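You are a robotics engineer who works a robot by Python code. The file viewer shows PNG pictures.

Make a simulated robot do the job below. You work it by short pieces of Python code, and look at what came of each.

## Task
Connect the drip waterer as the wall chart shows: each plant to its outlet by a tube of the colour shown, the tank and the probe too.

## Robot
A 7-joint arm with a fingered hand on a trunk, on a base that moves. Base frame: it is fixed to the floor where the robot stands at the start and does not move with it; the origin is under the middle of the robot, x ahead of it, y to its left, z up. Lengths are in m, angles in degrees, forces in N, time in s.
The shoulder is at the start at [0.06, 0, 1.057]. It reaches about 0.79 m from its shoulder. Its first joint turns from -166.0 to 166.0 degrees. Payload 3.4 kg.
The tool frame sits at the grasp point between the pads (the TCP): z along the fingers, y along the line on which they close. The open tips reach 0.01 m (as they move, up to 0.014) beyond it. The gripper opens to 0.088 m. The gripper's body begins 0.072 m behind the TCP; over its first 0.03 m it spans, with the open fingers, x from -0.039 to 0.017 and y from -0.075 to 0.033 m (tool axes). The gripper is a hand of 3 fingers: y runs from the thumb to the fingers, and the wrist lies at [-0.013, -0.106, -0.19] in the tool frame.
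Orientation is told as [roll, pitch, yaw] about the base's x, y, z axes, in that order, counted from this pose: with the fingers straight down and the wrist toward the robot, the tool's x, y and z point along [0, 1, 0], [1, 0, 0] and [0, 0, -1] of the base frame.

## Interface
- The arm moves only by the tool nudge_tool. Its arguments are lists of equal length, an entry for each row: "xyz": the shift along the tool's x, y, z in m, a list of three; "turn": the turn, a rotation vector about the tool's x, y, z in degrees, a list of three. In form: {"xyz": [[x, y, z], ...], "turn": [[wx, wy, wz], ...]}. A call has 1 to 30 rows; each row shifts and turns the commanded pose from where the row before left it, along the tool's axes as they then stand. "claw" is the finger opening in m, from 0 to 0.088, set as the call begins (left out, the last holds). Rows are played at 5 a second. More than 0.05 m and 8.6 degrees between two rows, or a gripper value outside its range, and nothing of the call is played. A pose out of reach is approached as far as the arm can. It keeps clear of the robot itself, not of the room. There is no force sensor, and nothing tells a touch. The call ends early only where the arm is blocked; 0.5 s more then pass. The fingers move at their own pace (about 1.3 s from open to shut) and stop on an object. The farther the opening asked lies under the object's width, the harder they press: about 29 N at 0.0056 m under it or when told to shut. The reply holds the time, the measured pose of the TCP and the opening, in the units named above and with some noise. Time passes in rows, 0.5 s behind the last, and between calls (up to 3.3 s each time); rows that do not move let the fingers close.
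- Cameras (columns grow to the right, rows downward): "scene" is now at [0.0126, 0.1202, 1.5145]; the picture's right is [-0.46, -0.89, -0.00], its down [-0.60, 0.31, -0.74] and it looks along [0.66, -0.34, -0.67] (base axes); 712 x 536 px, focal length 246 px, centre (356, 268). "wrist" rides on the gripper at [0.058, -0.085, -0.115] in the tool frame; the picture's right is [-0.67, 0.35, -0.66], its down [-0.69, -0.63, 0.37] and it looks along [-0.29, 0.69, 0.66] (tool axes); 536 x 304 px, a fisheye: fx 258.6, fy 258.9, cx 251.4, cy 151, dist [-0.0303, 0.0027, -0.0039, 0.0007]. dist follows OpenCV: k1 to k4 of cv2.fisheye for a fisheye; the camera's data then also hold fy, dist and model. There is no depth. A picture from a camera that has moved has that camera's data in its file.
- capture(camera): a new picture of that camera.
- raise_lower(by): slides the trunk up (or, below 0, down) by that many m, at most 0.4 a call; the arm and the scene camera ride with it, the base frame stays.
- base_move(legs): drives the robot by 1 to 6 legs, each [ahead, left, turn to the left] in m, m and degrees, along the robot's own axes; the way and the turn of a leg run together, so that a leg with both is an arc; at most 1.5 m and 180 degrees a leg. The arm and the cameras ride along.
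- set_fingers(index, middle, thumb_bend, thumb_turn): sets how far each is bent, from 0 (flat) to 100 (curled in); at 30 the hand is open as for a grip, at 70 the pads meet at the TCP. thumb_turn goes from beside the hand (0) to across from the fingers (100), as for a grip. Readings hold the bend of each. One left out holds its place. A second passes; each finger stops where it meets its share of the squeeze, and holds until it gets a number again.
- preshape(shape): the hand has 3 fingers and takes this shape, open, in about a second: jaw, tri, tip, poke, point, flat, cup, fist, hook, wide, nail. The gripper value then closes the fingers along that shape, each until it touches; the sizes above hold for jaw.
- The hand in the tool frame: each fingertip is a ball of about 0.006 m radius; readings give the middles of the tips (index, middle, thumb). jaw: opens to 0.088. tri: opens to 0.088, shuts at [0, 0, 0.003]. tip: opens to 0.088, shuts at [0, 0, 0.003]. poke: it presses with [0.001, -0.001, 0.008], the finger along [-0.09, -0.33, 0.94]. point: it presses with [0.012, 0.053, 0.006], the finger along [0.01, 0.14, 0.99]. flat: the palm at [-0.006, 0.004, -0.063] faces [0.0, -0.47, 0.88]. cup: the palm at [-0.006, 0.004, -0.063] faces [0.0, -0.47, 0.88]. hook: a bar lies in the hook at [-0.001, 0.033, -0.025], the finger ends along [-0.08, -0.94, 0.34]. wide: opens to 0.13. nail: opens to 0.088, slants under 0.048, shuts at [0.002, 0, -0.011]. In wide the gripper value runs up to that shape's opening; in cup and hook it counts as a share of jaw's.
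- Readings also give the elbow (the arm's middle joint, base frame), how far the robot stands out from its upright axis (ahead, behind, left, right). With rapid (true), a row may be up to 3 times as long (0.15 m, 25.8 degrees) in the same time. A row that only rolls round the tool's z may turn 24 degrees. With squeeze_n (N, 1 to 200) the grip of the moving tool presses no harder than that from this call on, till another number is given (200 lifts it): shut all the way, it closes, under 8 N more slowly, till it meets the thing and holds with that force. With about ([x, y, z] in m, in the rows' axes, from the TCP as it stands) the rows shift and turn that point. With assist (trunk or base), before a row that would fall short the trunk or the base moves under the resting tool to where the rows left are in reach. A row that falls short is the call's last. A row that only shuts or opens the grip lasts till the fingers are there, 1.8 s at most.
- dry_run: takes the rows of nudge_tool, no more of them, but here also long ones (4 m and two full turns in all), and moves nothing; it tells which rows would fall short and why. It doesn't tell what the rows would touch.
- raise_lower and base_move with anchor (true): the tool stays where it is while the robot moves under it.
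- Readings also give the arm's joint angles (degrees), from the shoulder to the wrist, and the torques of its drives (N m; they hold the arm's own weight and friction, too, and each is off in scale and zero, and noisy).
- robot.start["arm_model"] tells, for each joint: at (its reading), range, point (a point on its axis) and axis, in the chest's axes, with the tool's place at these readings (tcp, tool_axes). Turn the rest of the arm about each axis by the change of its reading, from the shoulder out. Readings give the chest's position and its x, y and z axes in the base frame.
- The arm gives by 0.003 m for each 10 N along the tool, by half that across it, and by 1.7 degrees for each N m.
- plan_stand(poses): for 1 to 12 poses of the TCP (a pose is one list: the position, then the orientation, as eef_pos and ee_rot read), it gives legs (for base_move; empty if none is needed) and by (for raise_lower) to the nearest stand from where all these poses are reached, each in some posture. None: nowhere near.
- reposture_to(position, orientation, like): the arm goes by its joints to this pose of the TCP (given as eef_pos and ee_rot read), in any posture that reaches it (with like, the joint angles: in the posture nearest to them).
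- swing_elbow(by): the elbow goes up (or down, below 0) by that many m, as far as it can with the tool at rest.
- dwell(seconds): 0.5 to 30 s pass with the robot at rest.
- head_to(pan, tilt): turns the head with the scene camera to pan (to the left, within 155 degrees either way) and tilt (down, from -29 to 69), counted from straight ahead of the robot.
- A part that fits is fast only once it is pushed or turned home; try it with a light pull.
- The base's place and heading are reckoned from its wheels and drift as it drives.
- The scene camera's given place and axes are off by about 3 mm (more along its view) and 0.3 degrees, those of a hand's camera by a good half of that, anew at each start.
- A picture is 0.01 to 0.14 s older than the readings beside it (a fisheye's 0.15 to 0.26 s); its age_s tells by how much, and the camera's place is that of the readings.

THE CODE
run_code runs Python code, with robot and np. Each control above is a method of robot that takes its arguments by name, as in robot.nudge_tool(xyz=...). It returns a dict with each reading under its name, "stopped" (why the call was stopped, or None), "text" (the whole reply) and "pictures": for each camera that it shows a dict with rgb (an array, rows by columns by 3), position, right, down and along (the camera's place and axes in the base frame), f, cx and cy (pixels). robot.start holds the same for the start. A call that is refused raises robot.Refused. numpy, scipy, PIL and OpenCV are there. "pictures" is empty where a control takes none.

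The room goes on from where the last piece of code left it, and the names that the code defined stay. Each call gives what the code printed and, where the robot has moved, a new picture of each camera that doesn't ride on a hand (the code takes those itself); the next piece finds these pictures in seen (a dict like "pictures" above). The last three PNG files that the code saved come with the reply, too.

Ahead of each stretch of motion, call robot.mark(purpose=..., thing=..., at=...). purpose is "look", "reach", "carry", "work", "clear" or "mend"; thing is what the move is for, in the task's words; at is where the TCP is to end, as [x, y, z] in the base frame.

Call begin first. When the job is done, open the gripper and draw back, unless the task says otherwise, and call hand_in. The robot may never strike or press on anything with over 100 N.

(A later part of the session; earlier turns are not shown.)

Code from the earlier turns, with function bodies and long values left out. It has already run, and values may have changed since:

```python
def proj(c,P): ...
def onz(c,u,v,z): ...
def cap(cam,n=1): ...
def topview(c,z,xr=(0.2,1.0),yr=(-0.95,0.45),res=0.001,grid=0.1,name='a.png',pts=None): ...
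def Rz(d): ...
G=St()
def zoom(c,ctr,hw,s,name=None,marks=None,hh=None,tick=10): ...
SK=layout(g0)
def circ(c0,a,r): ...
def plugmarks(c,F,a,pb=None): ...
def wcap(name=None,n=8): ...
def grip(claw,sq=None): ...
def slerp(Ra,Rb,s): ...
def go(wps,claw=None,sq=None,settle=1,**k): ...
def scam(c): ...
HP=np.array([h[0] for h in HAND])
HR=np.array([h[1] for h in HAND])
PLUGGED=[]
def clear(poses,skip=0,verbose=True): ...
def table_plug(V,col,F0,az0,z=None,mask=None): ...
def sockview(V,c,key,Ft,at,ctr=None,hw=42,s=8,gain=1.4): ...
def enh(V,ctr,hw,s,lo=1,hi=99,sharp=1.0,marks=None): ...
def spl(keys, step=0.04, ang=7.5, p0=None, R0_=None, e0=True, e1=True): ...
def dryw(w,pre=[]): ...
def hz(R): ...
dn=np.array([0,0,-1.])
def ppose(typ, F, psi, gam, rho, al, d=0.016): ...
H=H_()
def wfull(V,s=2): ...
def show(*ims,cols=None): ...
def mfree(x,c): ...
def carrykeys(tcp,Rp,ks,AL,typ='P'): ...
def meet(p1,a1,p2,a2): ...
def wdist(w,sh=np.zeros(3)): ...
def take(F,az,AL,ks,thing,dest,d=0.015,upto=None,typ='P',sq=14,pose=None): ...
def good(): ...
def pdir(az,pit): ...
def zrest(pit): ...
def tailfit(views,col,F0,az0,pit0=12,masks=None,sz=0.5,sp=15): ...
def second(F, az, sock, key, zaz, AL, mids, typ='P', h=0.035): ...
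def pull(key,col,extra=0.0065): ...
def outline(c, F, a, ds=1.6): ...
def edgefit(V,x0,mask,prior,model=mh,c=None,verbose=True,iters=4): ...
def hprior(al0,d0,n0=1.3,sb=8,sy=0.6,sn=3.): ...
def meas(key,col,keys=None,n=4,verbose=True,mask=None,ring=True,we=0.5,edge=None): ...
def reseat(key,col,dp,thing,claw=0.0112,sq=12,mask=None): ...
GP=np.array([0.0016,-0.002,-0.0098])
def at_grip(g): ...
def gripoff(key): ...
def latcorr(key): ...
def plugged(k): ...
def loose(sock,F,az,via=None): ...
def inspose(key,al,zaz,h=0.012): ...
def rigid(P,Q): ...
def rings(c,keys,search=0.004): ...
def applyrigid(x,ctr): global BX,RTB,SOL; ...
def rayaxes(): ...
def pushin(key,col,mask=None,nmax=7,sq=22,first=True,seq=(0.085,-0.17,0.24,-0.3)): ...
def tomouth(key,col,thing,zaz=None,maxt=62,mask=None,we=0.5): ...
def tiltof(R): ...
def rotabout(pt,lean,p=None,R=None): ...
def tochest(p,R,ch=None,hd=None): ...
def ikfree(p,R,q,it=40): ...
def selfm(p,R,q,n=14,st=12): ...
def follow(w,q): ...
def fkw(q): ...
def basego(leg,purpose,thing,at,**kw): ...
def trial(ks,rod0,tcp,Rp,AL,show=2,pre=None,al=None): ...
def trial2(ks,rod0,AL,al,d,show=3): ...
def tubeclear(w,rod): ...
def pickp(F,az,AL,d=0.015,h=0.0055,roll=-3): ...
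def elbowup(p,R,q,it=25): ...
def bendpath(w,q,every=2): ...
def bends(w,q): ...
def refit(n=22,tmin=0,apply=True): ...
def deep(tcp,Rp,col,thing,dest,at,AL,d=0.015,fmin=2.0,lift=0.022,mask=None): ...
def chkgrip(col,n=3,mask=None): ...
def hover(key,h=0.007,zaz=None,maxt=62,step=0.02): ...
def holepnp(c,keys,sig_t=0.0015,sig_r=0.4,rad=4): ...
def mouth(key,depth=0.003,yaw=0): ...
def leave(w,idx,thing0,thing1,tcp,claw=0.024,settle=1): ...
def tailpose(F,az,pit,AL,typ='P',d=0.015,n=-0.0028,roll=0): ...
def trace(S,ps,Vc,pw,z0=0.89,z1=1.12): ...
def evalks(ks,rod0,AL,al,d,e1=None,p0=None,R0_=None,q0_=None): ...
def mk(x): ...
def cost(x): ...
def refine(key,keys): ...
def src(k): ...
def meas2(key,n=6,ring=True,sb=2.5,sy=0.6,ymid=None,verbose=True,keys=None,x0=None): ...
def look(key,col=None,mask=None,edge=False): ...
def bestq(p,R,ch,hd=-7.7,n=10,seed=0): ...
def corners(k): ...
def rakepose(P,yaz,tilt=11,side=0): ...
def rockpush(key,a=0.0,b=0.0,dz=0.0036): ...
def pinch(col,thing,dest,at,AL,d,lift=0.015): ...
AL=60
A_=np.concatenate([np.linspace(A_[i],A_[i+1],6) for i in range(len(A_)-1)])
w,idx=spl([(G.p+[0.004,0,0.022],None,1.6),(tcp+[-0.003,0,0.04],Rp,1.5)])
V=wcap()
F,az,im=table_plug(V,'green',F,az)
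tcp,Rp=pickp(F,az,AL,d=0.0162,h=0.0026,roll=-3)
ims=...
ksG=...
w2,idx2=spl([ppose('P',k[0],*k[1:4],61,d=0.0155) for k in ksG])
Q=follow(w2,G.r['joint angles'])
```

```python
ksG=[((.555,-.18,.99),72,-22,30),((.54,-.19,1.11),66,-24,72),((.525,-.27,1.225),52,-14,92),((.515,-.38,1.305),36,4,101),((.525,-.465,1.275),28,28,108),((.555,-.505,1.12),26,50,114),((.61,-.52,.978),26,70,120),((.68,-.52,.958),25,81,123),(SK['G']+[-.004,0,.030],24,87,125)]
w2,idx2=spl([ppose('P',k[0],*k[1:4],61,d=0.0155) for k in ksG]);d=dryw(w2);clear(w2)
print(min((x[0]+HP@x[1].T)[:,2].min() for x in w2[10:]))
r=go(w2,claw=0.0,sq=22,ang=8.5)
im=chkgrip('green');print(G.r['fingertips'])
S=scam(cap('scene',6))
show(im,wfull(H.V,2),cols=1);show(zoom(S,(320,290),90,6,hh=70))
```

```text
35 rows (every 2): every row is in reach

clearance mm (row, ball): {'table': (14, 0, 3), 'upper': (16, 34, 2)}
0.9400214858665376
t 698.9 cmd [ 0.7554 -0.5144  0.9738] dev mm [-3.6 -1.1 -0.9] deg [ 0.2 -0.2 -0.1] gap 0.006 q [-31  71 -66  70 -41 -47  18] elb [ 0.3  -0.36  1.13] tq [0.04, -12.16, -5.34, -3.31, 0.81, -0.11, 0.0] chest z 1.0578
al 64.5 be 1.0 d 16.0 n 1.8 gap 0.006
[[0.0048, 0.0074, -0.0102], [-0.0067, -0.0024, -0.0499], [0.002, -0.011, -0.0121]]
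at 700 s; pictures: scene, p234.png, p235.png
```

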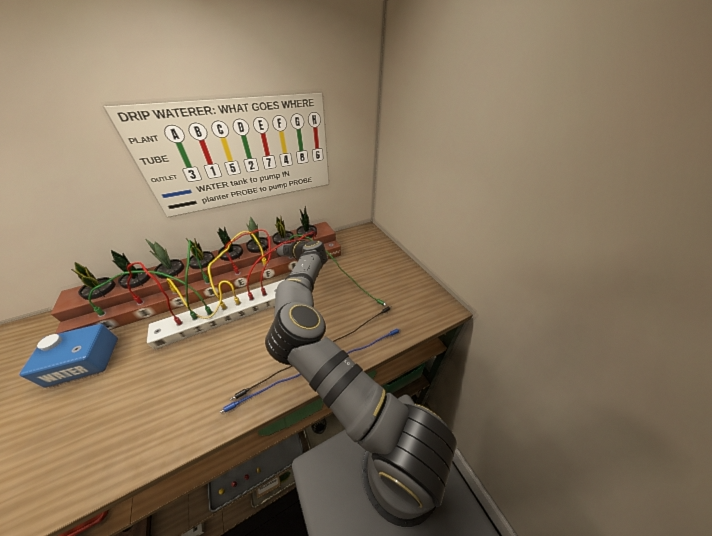

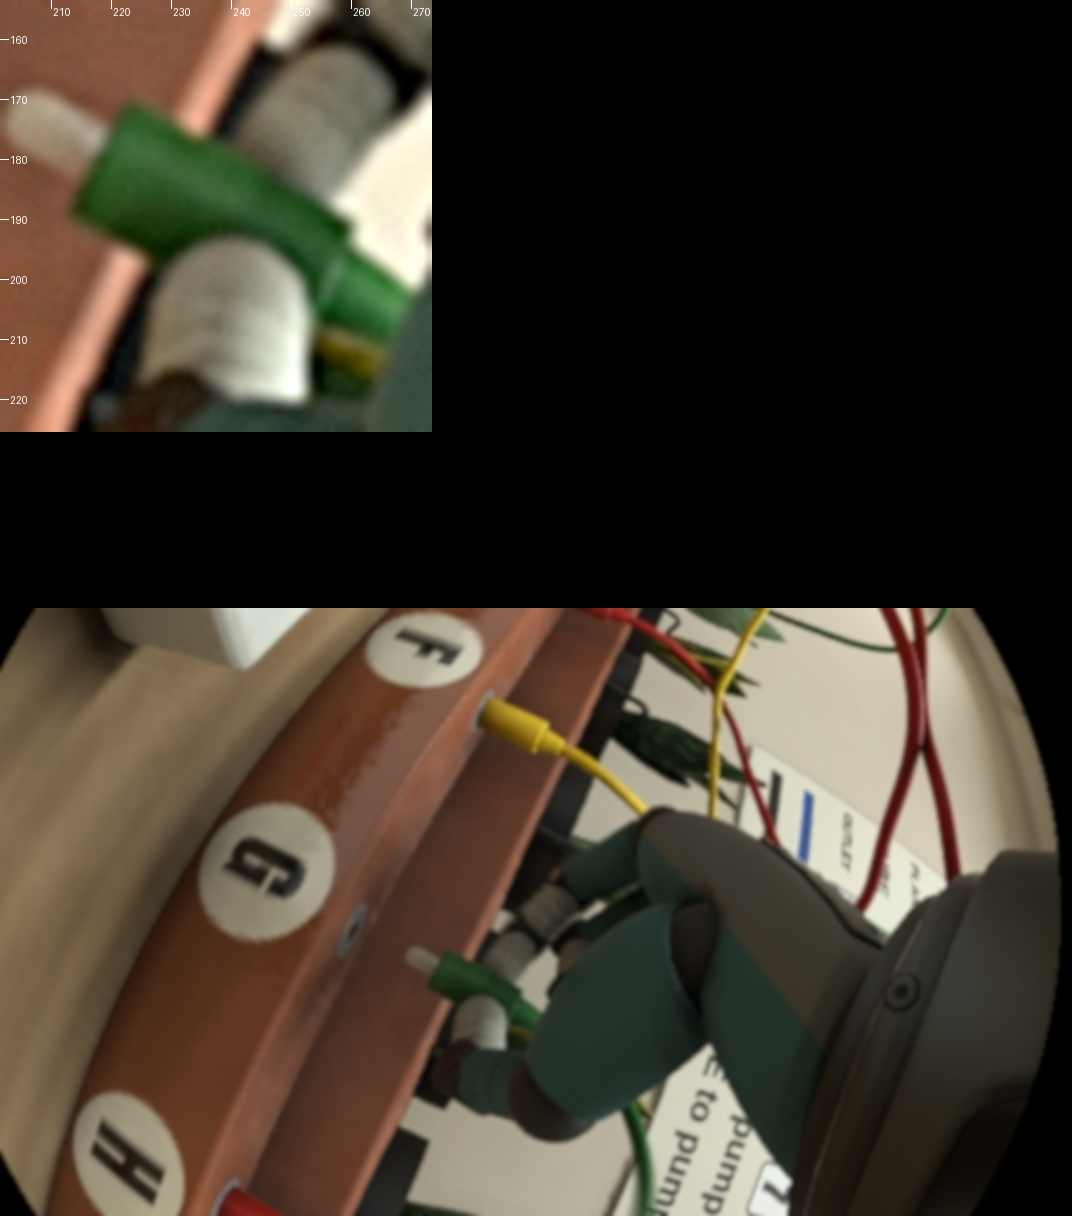

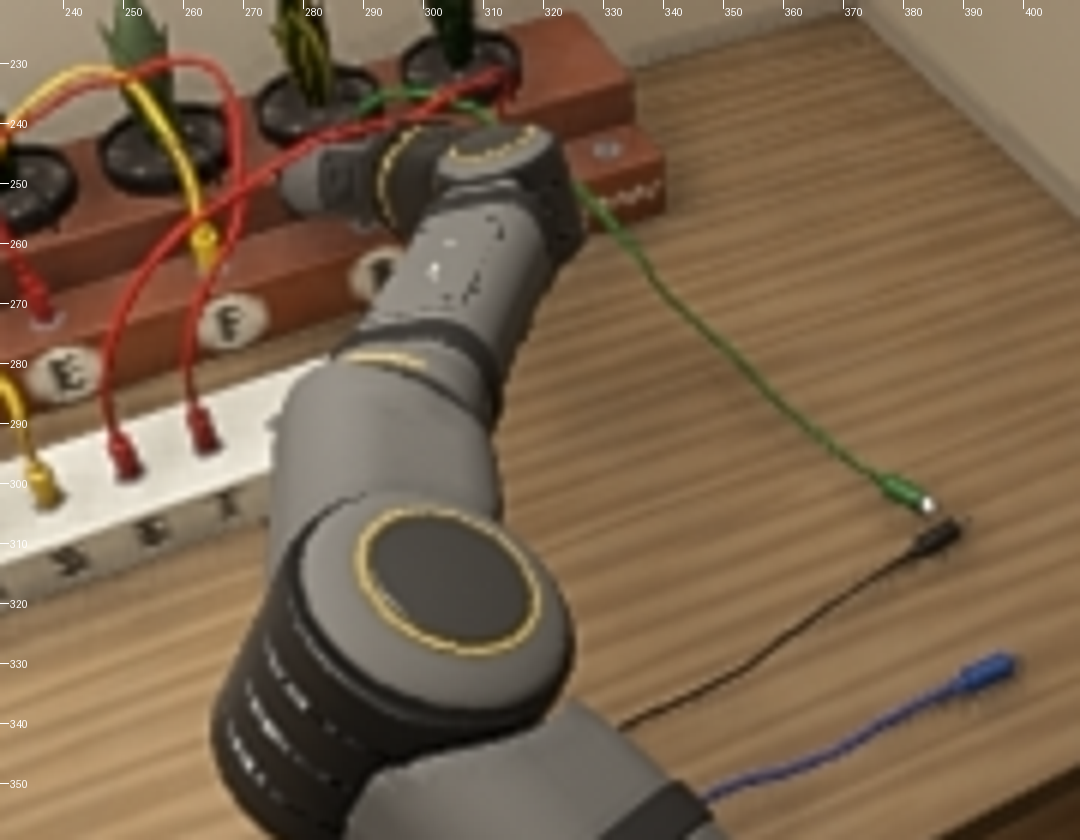

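```python
H.devp=None;H.ims=[];H.x=np.array([1.5,-2.0,-9.5,64,0,16,0.15])
meas2('G',n=6,sb=1.0)
hover('G',h=0.006,maxt=63)
meas2('G',n=6,sb=1.0);print(G.r['finger_gap'])
show(*H.ims[-2:],enh(H.V,(210,174),32,7),cols=3)
```

```text
pnp [] dev mm/deg [0. 0. 0. 0. 0. 0.] rms px None
pnp [] dev mm/deg [0. 0. 0. 0. 0. 0.] rms px None
al 64.7 be 1.9 d 16.4 n 2.5 y -2.1 dev [-1.8 -0.6  0. ] tip-socket [-5.3  0.6 19.1] pin [ 0.01  0.08 -1.  ]
clearance mm (row, ball): {'upper': (7, 0, 2)}
t 700.6 cmd [ 0.7617 -0.5131  0.9606] dev mm [-2.9 -1.3 -0.6] deg [-0.1  0.1 -0.2] gap 0.006 q [-29  73 -66  65 -44 -46  18] elb [ 0.31 -0.37  1.12] tq [-0.1, -12.41, -5.25, -3.4, 0.56, 0.0, 0.06] chest z 1.0578
pnp [] dev mm/deg [0. 0. 0. 0. 0. 0.] rms px None
pnp [] dev mm/deg [0. 0. 0. 0. 0. 0.] rms px None
al 64.3 be 1.6 d 16.4 n 2.4 y -2.1 dev [-1.8 -0.6  0. ] tip-socket [-0.  -0.2  6. ] pin [-0.02  0.01 -1.  ]
0.006
at 701 s; pictures: scene, p236.png
```

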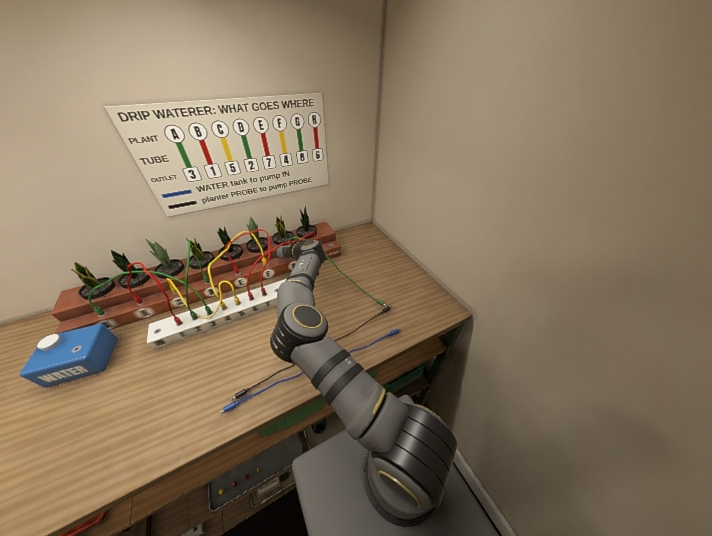

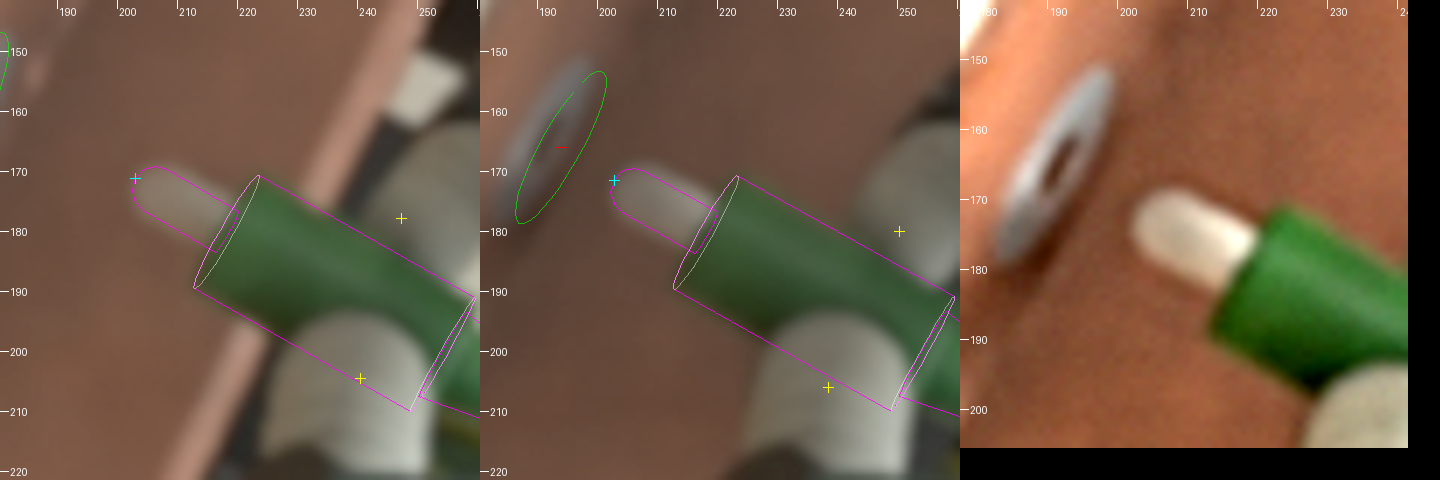

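```python
V=H.V;c=H.c
def ov(c,k,hw=24,s=9):
    uv=proj(c,SK[k]+[0,0,0.008]);mk_=[(proj(c,circ(SK[k],np.array([0,0,1.]),0.008)),(0,255,0))]
    if k in PLUGGED:mk_+=plugmarks(c,SK[k],dn)
    return zoom(c,uv,hw,s,marks=mk_)
c2=holepnp(c,['G'],sig_t=0.002,sig_r=0.15)
print((c2['tp']-G.p)*1e3)
show(ov(c2,'F'),ov(c2,'G'),ov(c2,'H'),cols=3)
```

```text
holes [] [0. 0. 0. 0. 0. 0.]
[-1.8136 -0.5727  0.    ]
at 701 s; pictures: p237.png
```

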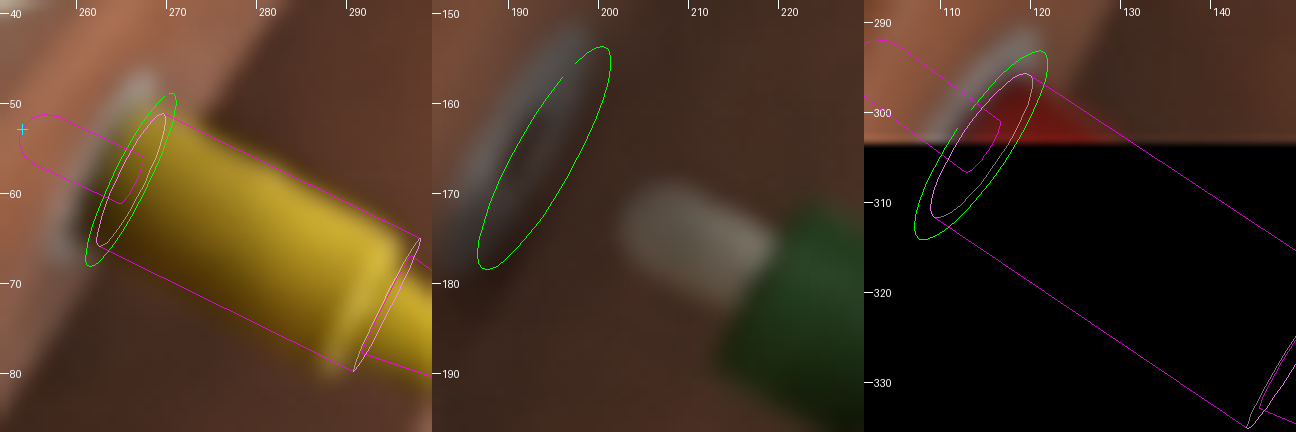

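```python
robot.mark(purpose='work',thing="green plug into socket G",at=(G.p-[0,0,0.018]).tolist())
H.e=np.array([-0.0008,-0.0002,0.0077])
H.ims=[]
mouth('G',0.004)
look('G');print(G.r['joint angles'])
show(*H.ims)
```

```text
t 702.2 cmd [ 0.7625 -0.5129  0.9489] dev mm [-3.1  0.3  1. ] deg [-0.1  0.1 -0.2] gap 0.0057 q [-29  75 -67  65 -42 -46  18] elb [ 0.3  -0.36  1.11] tq [0.49, -11.49, -4.55, -2.52, 0.22, 0.03, 0.08] chest z 1.0556
F [1.6 0.4 1.7]
t 702.2 F [1.6 0.4 1.7] al 58 d 14.9 n 2.0 gap 0.0057 pin [ 0.06 -0.05] grip [-0.8  1.3 21.7] depth 3.2
[-29.3, 75.1, -66.8, 64.8, -42.3, -46.5, 18.1]
at 702 s; pictures: scene, p238.png
```

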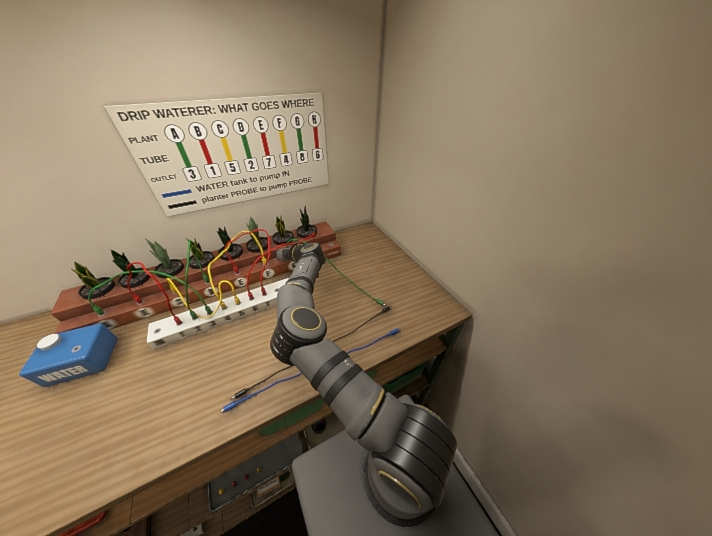

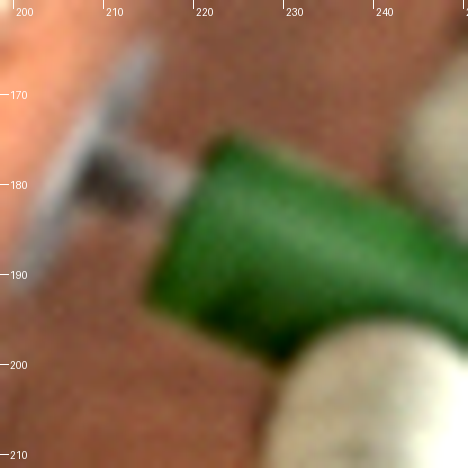

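```python
H.ims=[]
go([(G.p+[0.0014,-0.0008,-0.001],None,0.002),(G.p+[0.0016,-0.001,-0.0055],None,0.002)],settle=1,quiet=True);look('G')
show(*H.ims)
```

```text
t 705.5 F [4.  0.4 5.4] al 69 d 13.2 n 3.5 gap 0.0062 pin [-0.1   0.02] grip [ 0.8  0.8 18.2] depth 5.8
at 706 s; pictures: scene, p239.png
```

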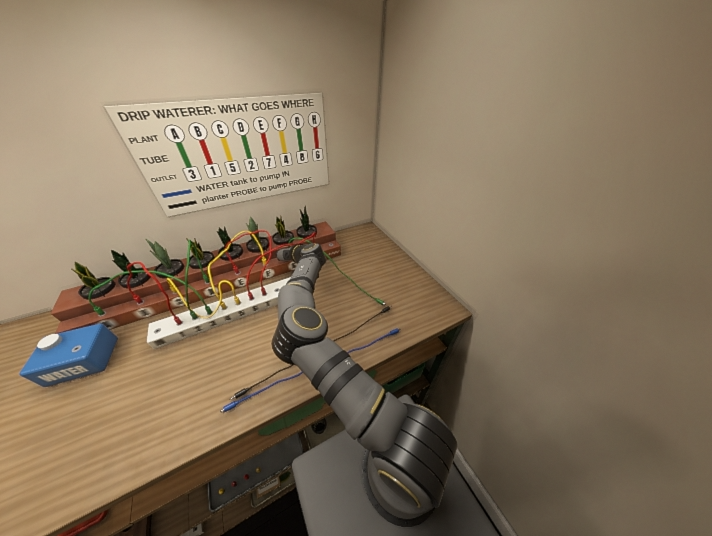

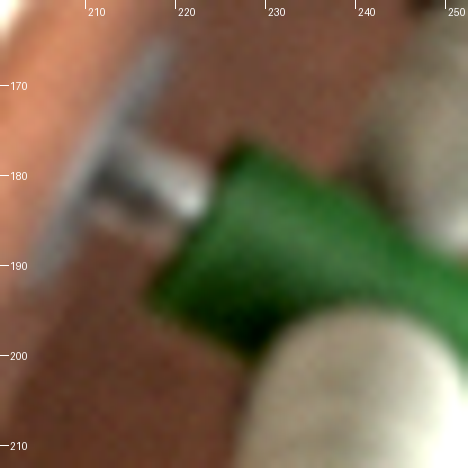

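```python
H.ims=[]
b=hz(G.R);print(b)
go([(G.p-b*0.0032+[0,0,0.0003],None,0.002),(G.p-b*0.0034-[0,0,0.002],None,0.002)],settle=1,quiet=True);look('G')
show(*H.ims)
```

```text
[ 0.8687 -0.4954  0.    ]
t 707.0 F [4.4 0.1 5.7] al 64 d 12.5 n 4.1 gap 0.0053 pin [-0.02 -0.01] grip [-2.2  1.6 16.8] depth 6.8
at 707 s; pictures: scene, p240.png
```

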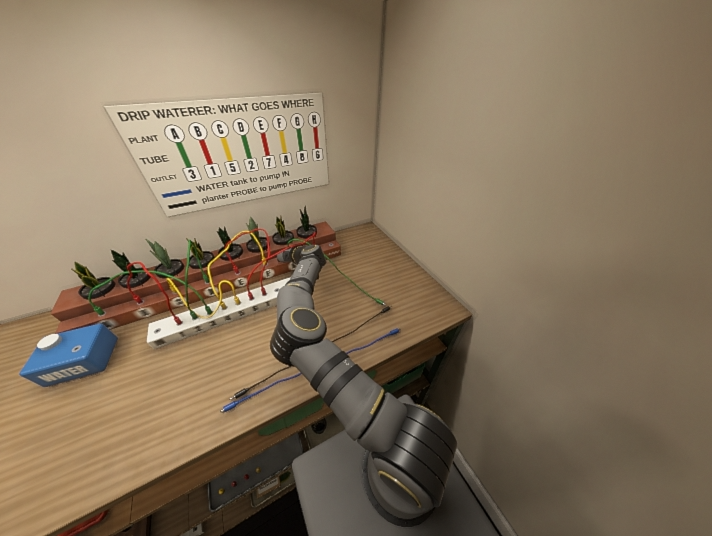

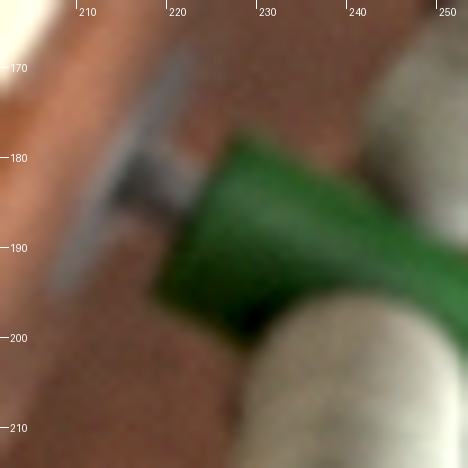

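```python
dp=b*0.0056+[0,0,0.0045];p0=G.p.copy();clear([(p0+dp,G.R)])
robot.mark(purpose='mend',thing='green plug in socket G: take a deeper grip',at=(p0+dp).tolist())
r=go([(p0+[0,0,0.0015],None),(p0+dp*0.6,None,0.004),(p0+dp,None,0.004)],claw=0.0118,sq=12,settle=0,quiet=True);Vo=wcap(None,1);print(G.r['finger_gap'])
r=grip(0.0,22)
H.ims=[enh(Vo,(232,186),30,8)];H.x=np.array([2.6,-2.0,-11.5,63,0,15,0.15]);look('G')
show(*H.ims)
```

```text
clearance mm (row, ball): {'step': (10, 0, 2), 'upper': (2, 0, 2), 'plants': (19, 0, 2)}
0.0138
t 709.7 gap 0.0068 tips [[0.0028, 0.007, -0.0113], [-0.0071, -0.0027, -0.0457], [0.0015, -0.0121, -0.0122]] bend [75.0, 98.0, 50.0, 100.0] dev [-2.  -0.6  1.1] tq [-0.69, -13.29, -4.9, -2.9, 0.74, -0.13, 0.01]
t 709.7 F [ 2.4 -0.7 -1.1] al 63 d 13.6 n -4.0 gap 0.0068 pin [-0.01 -0.03] grip [ 3.8 -1.7 18.8] depth 6.3
at 710 s; pictures: scene, p241.png
```

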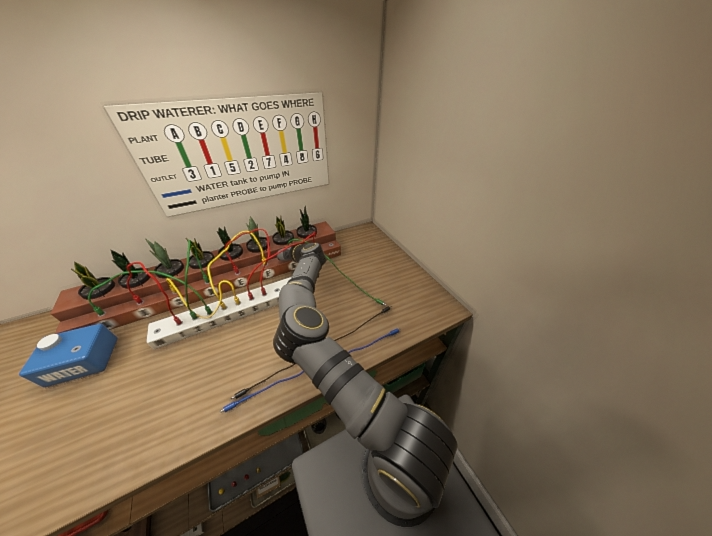

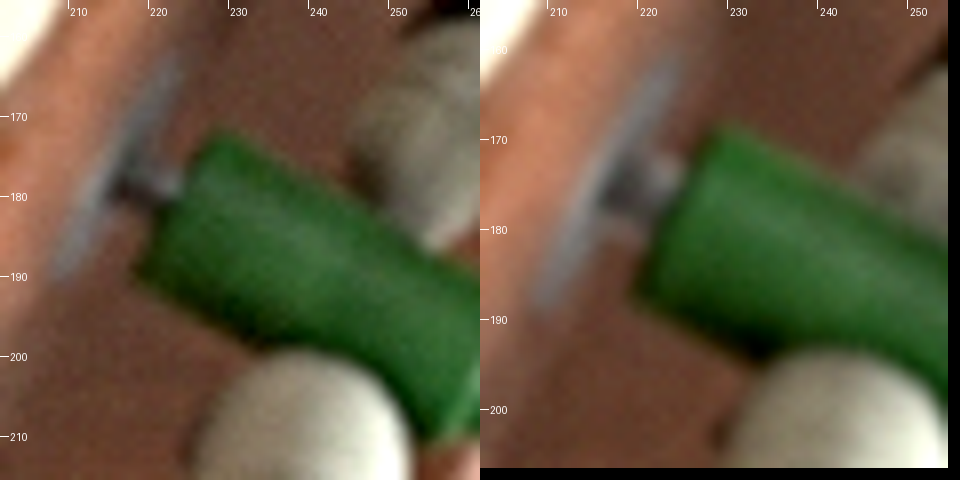

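```python
robot.mark(purpose='work',thing="green plug into socket G",at=(G.p-[0,0,0.011]).tolist())
H.ims=[];rockpush('G',0.04,0.0,0.0085)
show(*H.ims[-3:])
```

```text
t 711.4 F [ 9.   0.  11.7] al 60 d 15.2 n -1.6 gap 0.0068 pin [ 0.04 -0.04] grip [ 3.7 -0.5 15.6] depth 10.9
at 711 s; pictures: scene, p242.png
```

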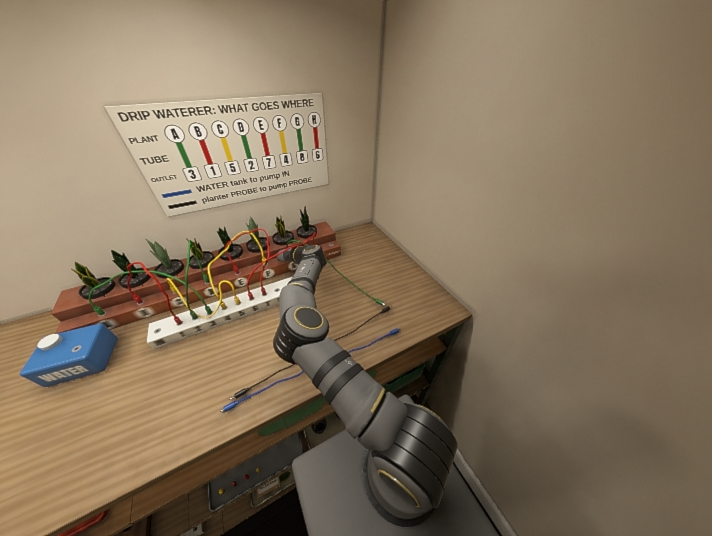

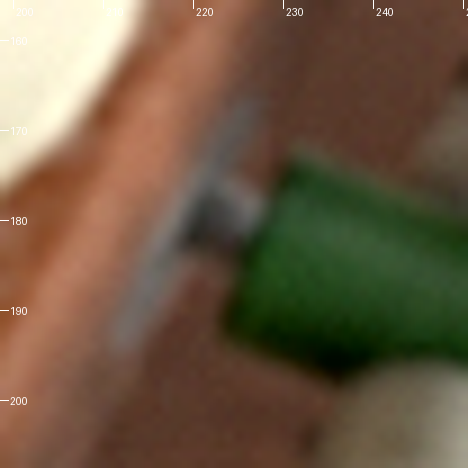

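```python
H.x=np.array([2.6,-2.0,-12.5,52,0,11.5,0.15]);H.ims=[];look('G')
ry,lt=rayaxes();print(ry,lt,H.pin@np.r_[ry,0],H.pin@np.r_[lt,0])
show(sockview(H.V,H.c,'G',H.Ft,H.at,hw=40,s=8))
```

```text
t 711.4 F [ 9.   0.  11.7] al 53 d 10.3 n -2.6 gap 0.0068 pin [ 0.14 -0.09] grip [ 3.7 -0.5 15.6] depth 6.1
[0.9944 0.1056] [-0.1056  0.9944] 0.12885861282425667 -0.10822877553904835
at 711 s; pictures: p243.png
```

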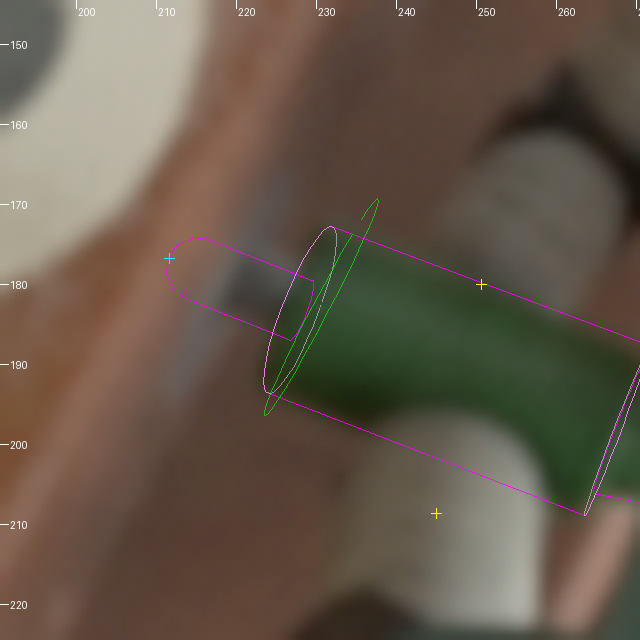

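```python
pm=np.array(G.r['eef_pos']);pt=np.r_[SK['G'][:2],SK['G'][2]-0.004]+(G.p-pm)
p1,R1=rotabout(pt,-ry*0.09+lt*0.085);gp=p1+R1@GP;R1=Rz(5)@R1;p1=gp-R1@GP;p1[2]+=(G.p+G.R@GP)[2]-gp[2]
print(p1-G.p,tiltof(R1));clear([(p1+[-0.002,0,0.002],R1)])
H.ims=[];go([(p1,R1,0.002),(p1-[0,0,0.001],R1,0.002)],settle=1,quiet=True,ang=3.2);look('G')
show(*H.ims[-3:])
```

```text
[ 0.0017 -0.0004 -0.0011] 56.00061295674557
clearance mm (row, ball): {'step': (3, 0, 3), 'upper': (5, 0, 2)}
t 712.5 F [ 4.6  1.2 13.2] al 51 d 10.0 n -2.7 gap 0.0072 pin [ 0.08 -0.04] grip [ 2.3 -0.1 12.2] depth 5.9
at 712 s; pictures: scene, p244.png
```

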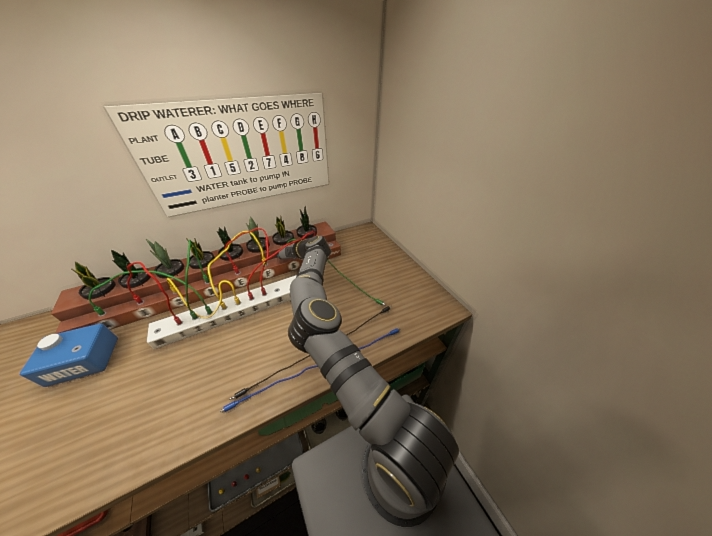

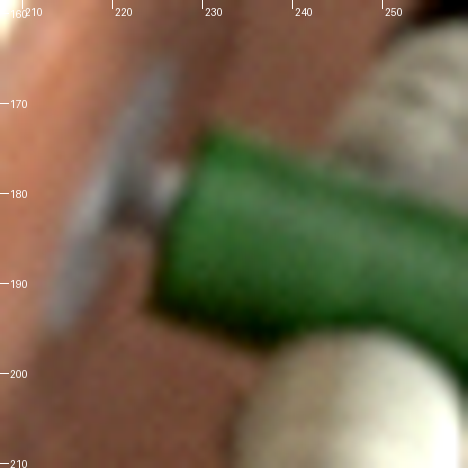

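```python
print(G.R.round(2),(np.array(G.r['eef_pos'])-G.p)*1e3,G.r['joint torques'],H.r0['joint torques'])
show(enh(H.V,(235,205),65,7))
```

```text
[[-0.51  0.4   0.76]
 [ 0.23  0.92 -0.33]
 [-0.83  0.01 -0.56]] [-4.5108  2.5048  4.0095] [0.96, -4.46, -1.36, 0.81, -2.03, -0.31, 0.2] [-0.1, -12.41, -5.25, -3.4, 0.56, 0.0, 0.06]
at 712 s; pictures: p245.png
```

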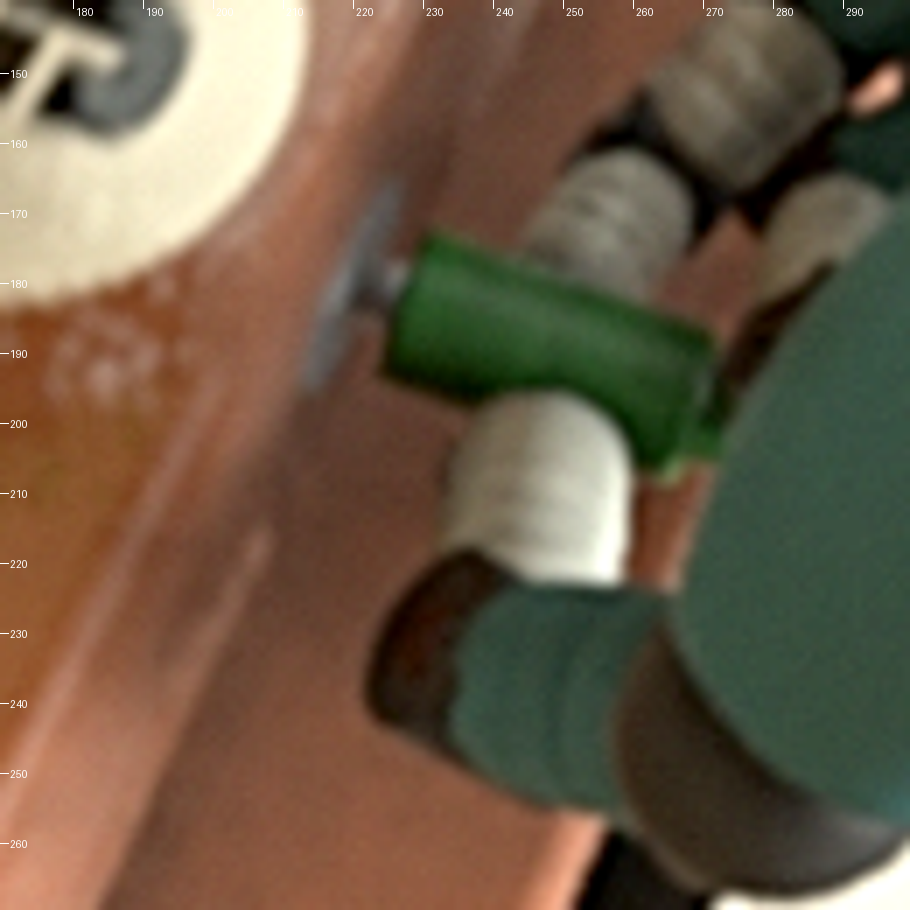

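```python
b=hz(G.R);H.ims=[]
go([(G.p+b*0.0016-[0,0,0.0005],None,0.002),(G.p+b*0.0016-[0,0,0.003],None,0.002)],settle=1,quiet=True);look('G')
show(*H.ims[-3:])
```

```text
t 713.4 F [ 2.5  1.7 16.8] al 54 d 9.8 n -3.2 gap 0.008 pin [ 0.03 -0.02] grip [ 3.6 -2.5 13. ] depth 7.1
at 713 s; pictures: scene, p246.png
```

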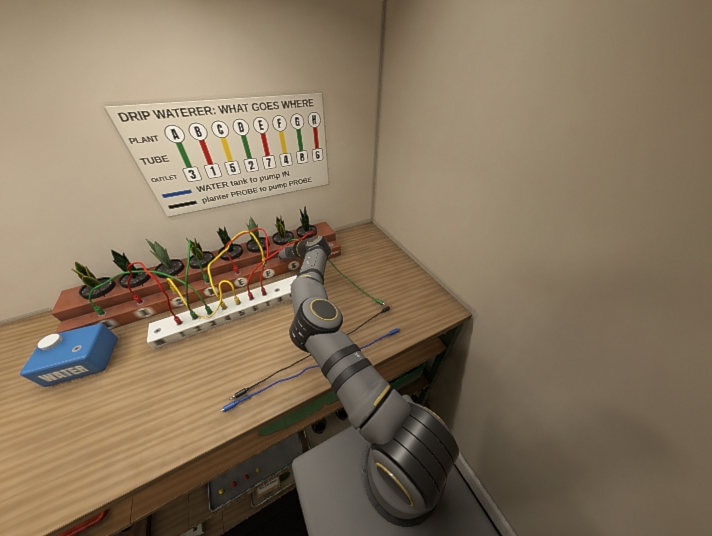

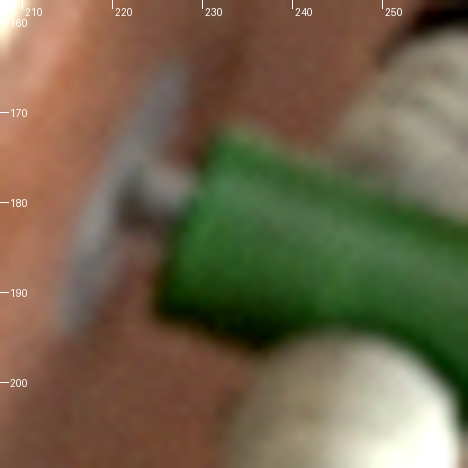

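```python
H.ims=[];rockpush('G',0.085,0.0,0.0)
show(*H.ims[-3:])
```

```text
t 714.6 F [3.9 0.7 9.3] al 58 d 10.3 n -3.7 gap 0.0076 pin [ 0.03 -0.01] grip [ 5.  -3.3 10.1] depth 11.0
at 715 s; pictures: scene, p247.png
```

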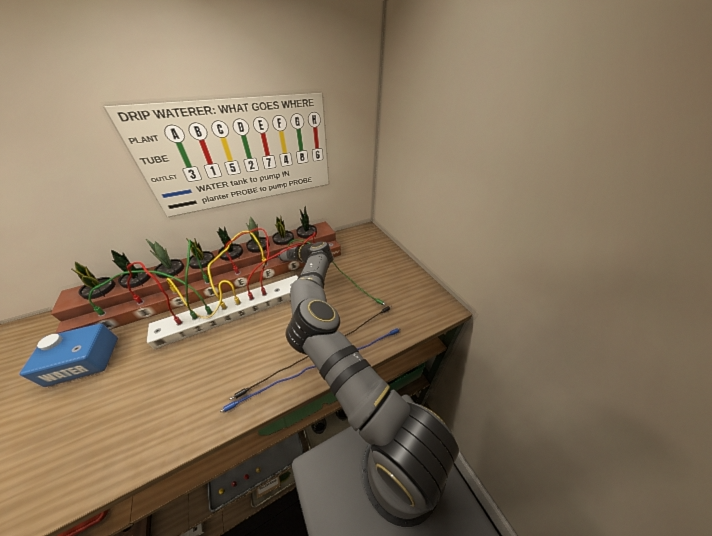

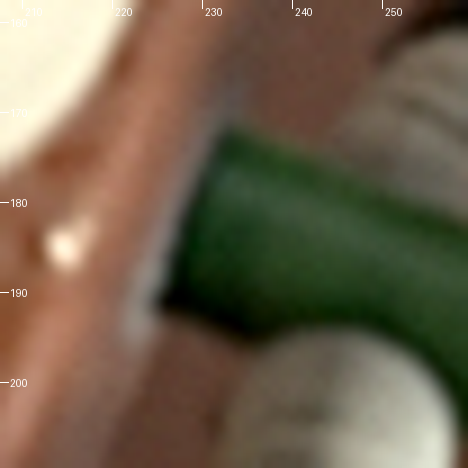

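```python
H.ims=[]
go([(G.p-[0,0,0.002],None,0.002)],settle=0,quiet=True);look('G')
pull('G','green',extra=0.006)
print(G.r['finger_gap'],(np.array(G.r['eef_pos'])-G.p)*1e3)
S=scam(cap('scene',10))
show(*H.ims[-3:]);topview(S,0.885,xr=(0.25,0.80),yr=(-0.85,-0.3),res=0.0006,name='a.png')
```

```text
t 715.1 F [ 4.1  0.3 11.5] al 58 d 10.3 n -3.6 gap 0.0076 pin [0.03 0.01] grip [ 4.8 -3.2  9.9] depth 12.0
pull F [-0.1  0.6 -5.2]
0.0072 [-1.1798 -0.3199 -2.3097]
at 716 s; pictures: scene, p248.png, a.png
```

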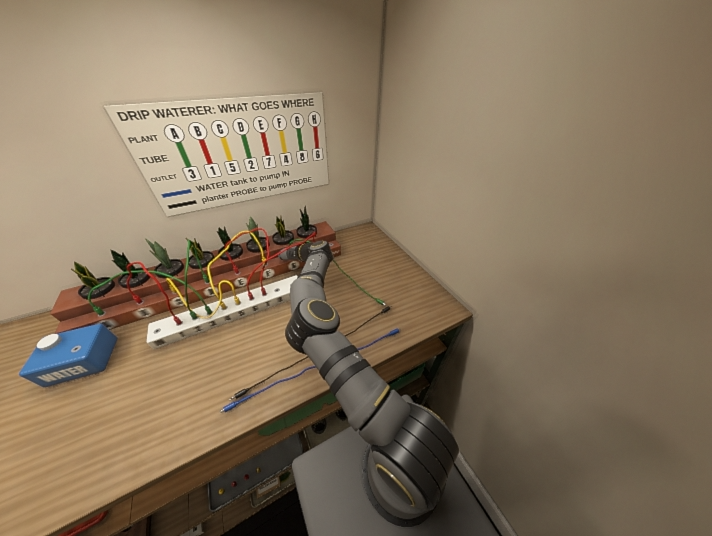

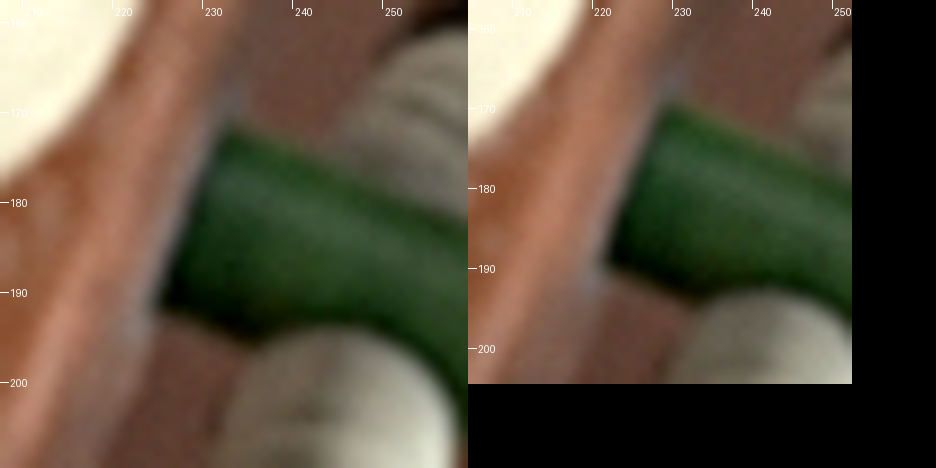

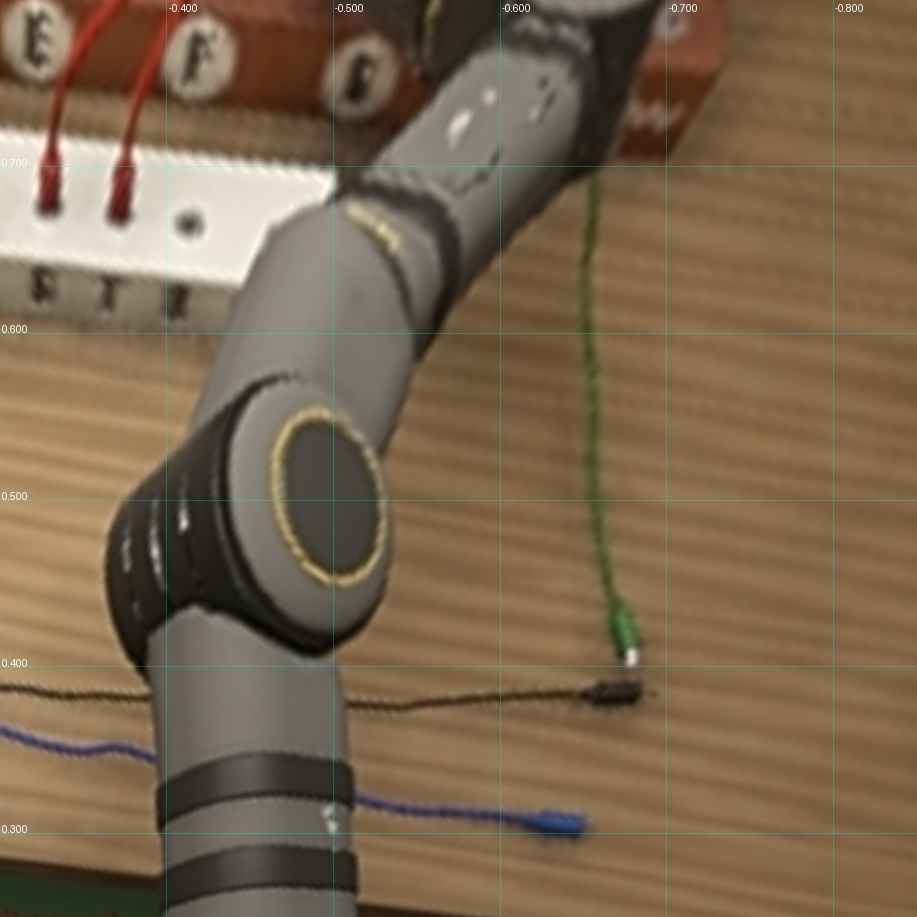

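```python
plugged('G')
F,az,pit,ims=tailfit([S],'green',(0.412,-0.678),195,pit0=5,sp=3);print(F,az,pit)
ch0=np.array(G.r['chest position'])
for dy in (0,0.05,0.08,0.10):
    ch=ch0+Rz(-7.7)@np.array([0,-dy,0]);o=[]
    for az_,AL_ in ((az,65),(az-8,68)):
        t_,R_=pickp(F,az_,AL_);b_=bestq(t_,R_,ch);o.append(('%.3f'%wdist([(t_,R_)],ch-ch0)[0],None if b_ is None else (round(b_[0]),b_[1].round(0).tolist())))
    print(dy,o)
I=enh(S,(410,430),105,5)
show(I,ims[0],cols=2)
```

```text
fit [ 407.86 -675.36  888.08  198.9     4.62] rms 0.55
[ 0.4079 -0.6754  0.8881] 198.89578093935214 4.621245789495263
0 [('0.568', (0, [26.0, 73.0, 5.0, 32.0, 2.0, 115.0, -131.0])), ('0.564', (4, [29.0, 70.0, 6.0, 37.0, 6.0, 111.0, -126.0]))]
0.05 [('0.549', (8, [22.0, 64.0, 5.0, 49.0, 5.0, 107.0, -126.0])), ('0.543', (13, [33.0, 63.0, 21.0, 53.0, -2.0, 102.0, -117.0]))]
0.08 [('0.539', (11, [27.0, 63.0, 21.0, 55.0, -4.0, 104.0, -118.0])), ('0.532', (16, [31.0, 60.0, 21.0, 59.0, -0.0, 99.0, -114.0]))]
0.1 [('0.534', (13, [26.0, 61.0, 21.0, 58.0, -3.0, 102.0, -116.0])), ('0.525', (18, [30.0, 59.0, 23.0, 62.0, -0.0, 97.0, -112.0]))]
at 716 s; pictures: none, as the robot has not moved
```

```python
show(enh(S,(410,430),105,5))
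print(G.r['stands out'])
for uv in [(293,458),(380,410),(455,460),(510,535)]:
    print(uv,[onz(S,*uv,z)[:2].round(3).tolist() for z in (0.0,0.2,0.3,0.4)])
```

```text
[0.778, 0.273, 0.275, 0.28]
(293, 458) [[0.432, -0.209], [0.378, -0.222], [0.352, -0.228], [0.325, -0.234]]
(380, 410) [[0.353, -0.699], [0.311, -0.647], [0.289, -0.62], [0.268, -0.594]]
(455, 460) [[-0.033, -0.86], [-0.025, -0.786], [-0.02, -0.75], [-0.016, -0.713]]
(510, 535) [[-0.327, -0.843], [-0.28, -0.772], [-0.256, -0.736], [-0.233, -0.7]]
at 716 s; pictures: p250.png
```

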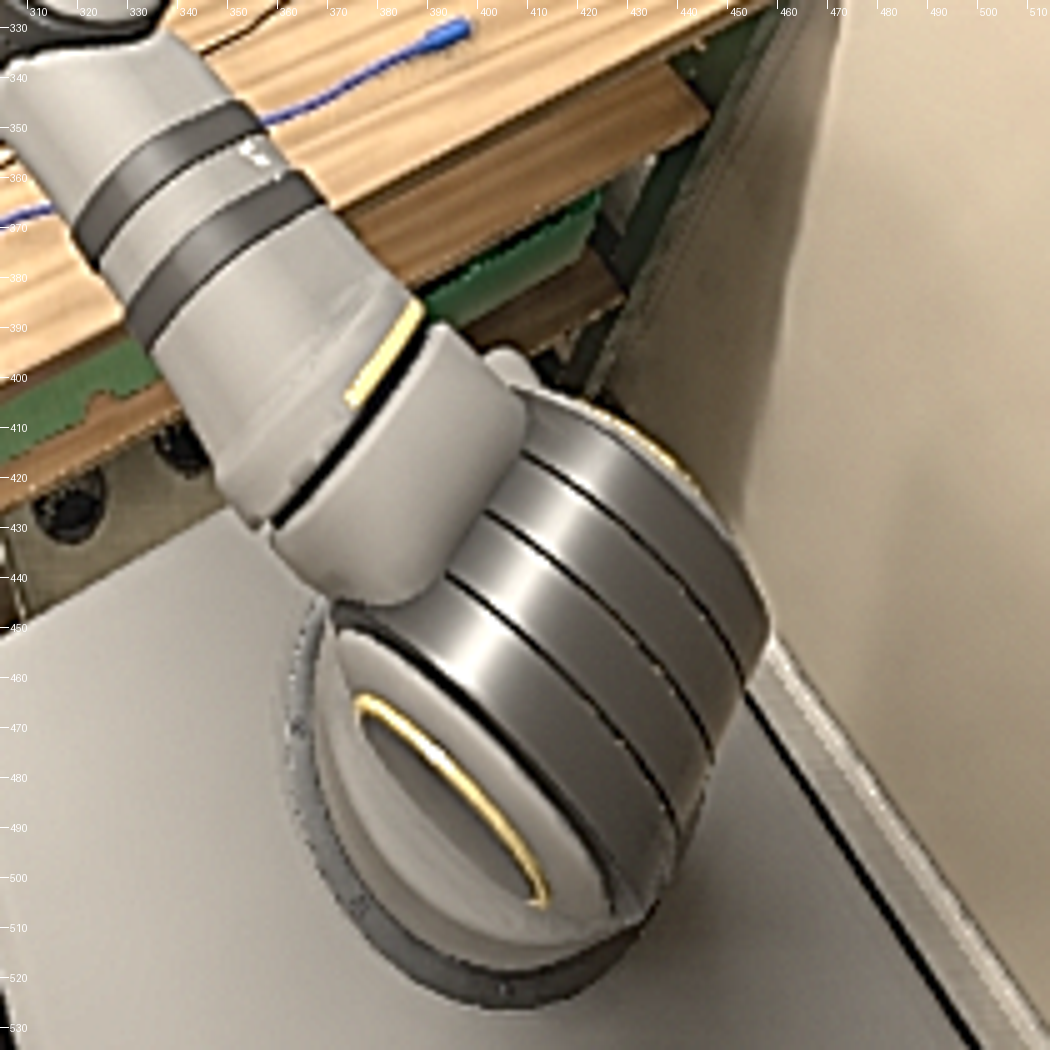

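```python
b=hz(G.R)
Rb=slerp(G.R,pickp(F,az-6,67)[1],0.12)
w,idx=spl([(G.p-b*0.02+[0,0,.012],None,2),(G.p-b*0.07+[0,0,.022],None),(np.array([0.61,-0.485,0.975]),None),(np.array([0.545,-0.49,0.99]),Rb)])
print(len(w),idx,wdist(w).round(2));clear(w);print(follow(w,G.r['joint angles']).round(0)[::2]);d=dryw(w)
for x in w:
    P=x[0]+HP@x[1].T;print(x[0].round(3),'cam',P[16].round(3))
```

```text
8 [2, 4, 6, 8] [0.53 0.51 0.47 0.43 0.4  0.36 0.35 0.35]
clearance mm (row, ball): {'step': (10, 0, 3), 'upper': (9, 0, 2), 'plugG': (-3, 0, 1)}
[[-23.  75. -63.  60. -44. -54.  19.]
 [-36.  65. -65.  84. -42. -59.  11.]
 [-48.  57. -70. 107. -43. -66.   3.]
 [-56.  49. -80. 120. -57. -71.   4.]]
8 rows (every 1): every row is in reach

[ 0.762 -0.514  0.947] cam [ 0.603 -0.549  0.944]
[ 0.743 -0.506  0.956] cam [ 0.584 -0.541  0.953]
[ 0.707 -0.491  0.963] cam [ 0.548 -0.526  0.96 ]
[ 0.671 -0.487  0.968] cam [ 0.512 -0.523  0.965]
[ 0.633 -0.485  0.972] cam [ 0.474 -0.521  0.968]
[ 0.597 -0.485  0.977] cam [ 0.438 -0.521  0.976]
[ 0.561 -0.488  0.986] cam [ 0.404 -0.53   1.   ]
[ 0.545 -0.49   0.99 ] cam [ 0.39  -0.535  1.014]
at 716 s; pictures: scene
```

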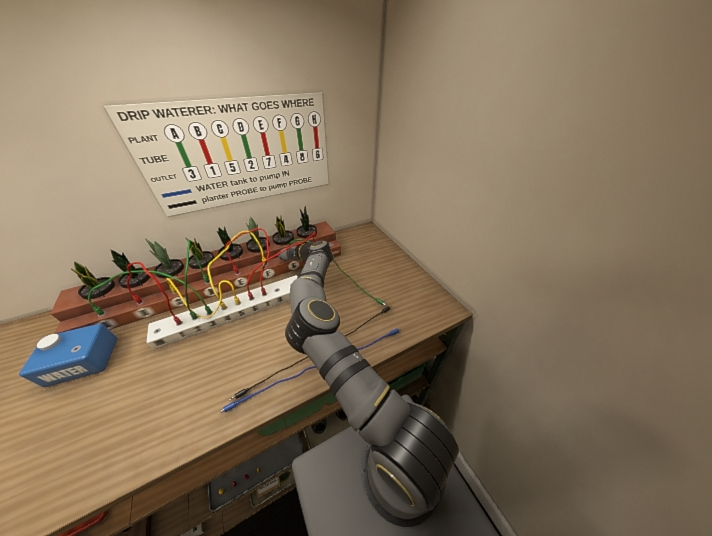

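```python
robot.mark(purpose='clear',thing='green plug in socket G',at=w[-1][0].tolist())
go([(G.p,None)]+w,claw=0.024,sq=8,settle=0,ang=8.5)
V=wcap(None,6);S0=scam(cap('scene',10))
ro=rings(S0,['IN','T','8','PP','PL']);print({k:((v-SK[k])*1e3).round(1) for k,v in ro.items()})
show(wfull(V),zoom(S0,(310,290),100,5,hh=70),cols=1)
```

```text
t 719.7 cmd [ 0.545 -0.49   0.99 ] dev mm [-1.2 -0.4  0.6] deg [ 0.   0.1 -0.1] gap 0.0238 q [-58  48 -84 120 -63 -74   8] elb [ 0.21 -0.3   1.22] tq [0.57, -6.92, -4.83, -3.89, 0.65, -0.25, 0.03] chest z 1.0574
{'IN': array([-0.4,  0.9,  0. ]), 'T': array([0. , 1.4, 0. ]), '8': array([-0.3,  0.2,  0. ]), 'PL': array([ 0.1, -0.5,  0. ])}
at 720 s; pictures: scene, p251.png
```

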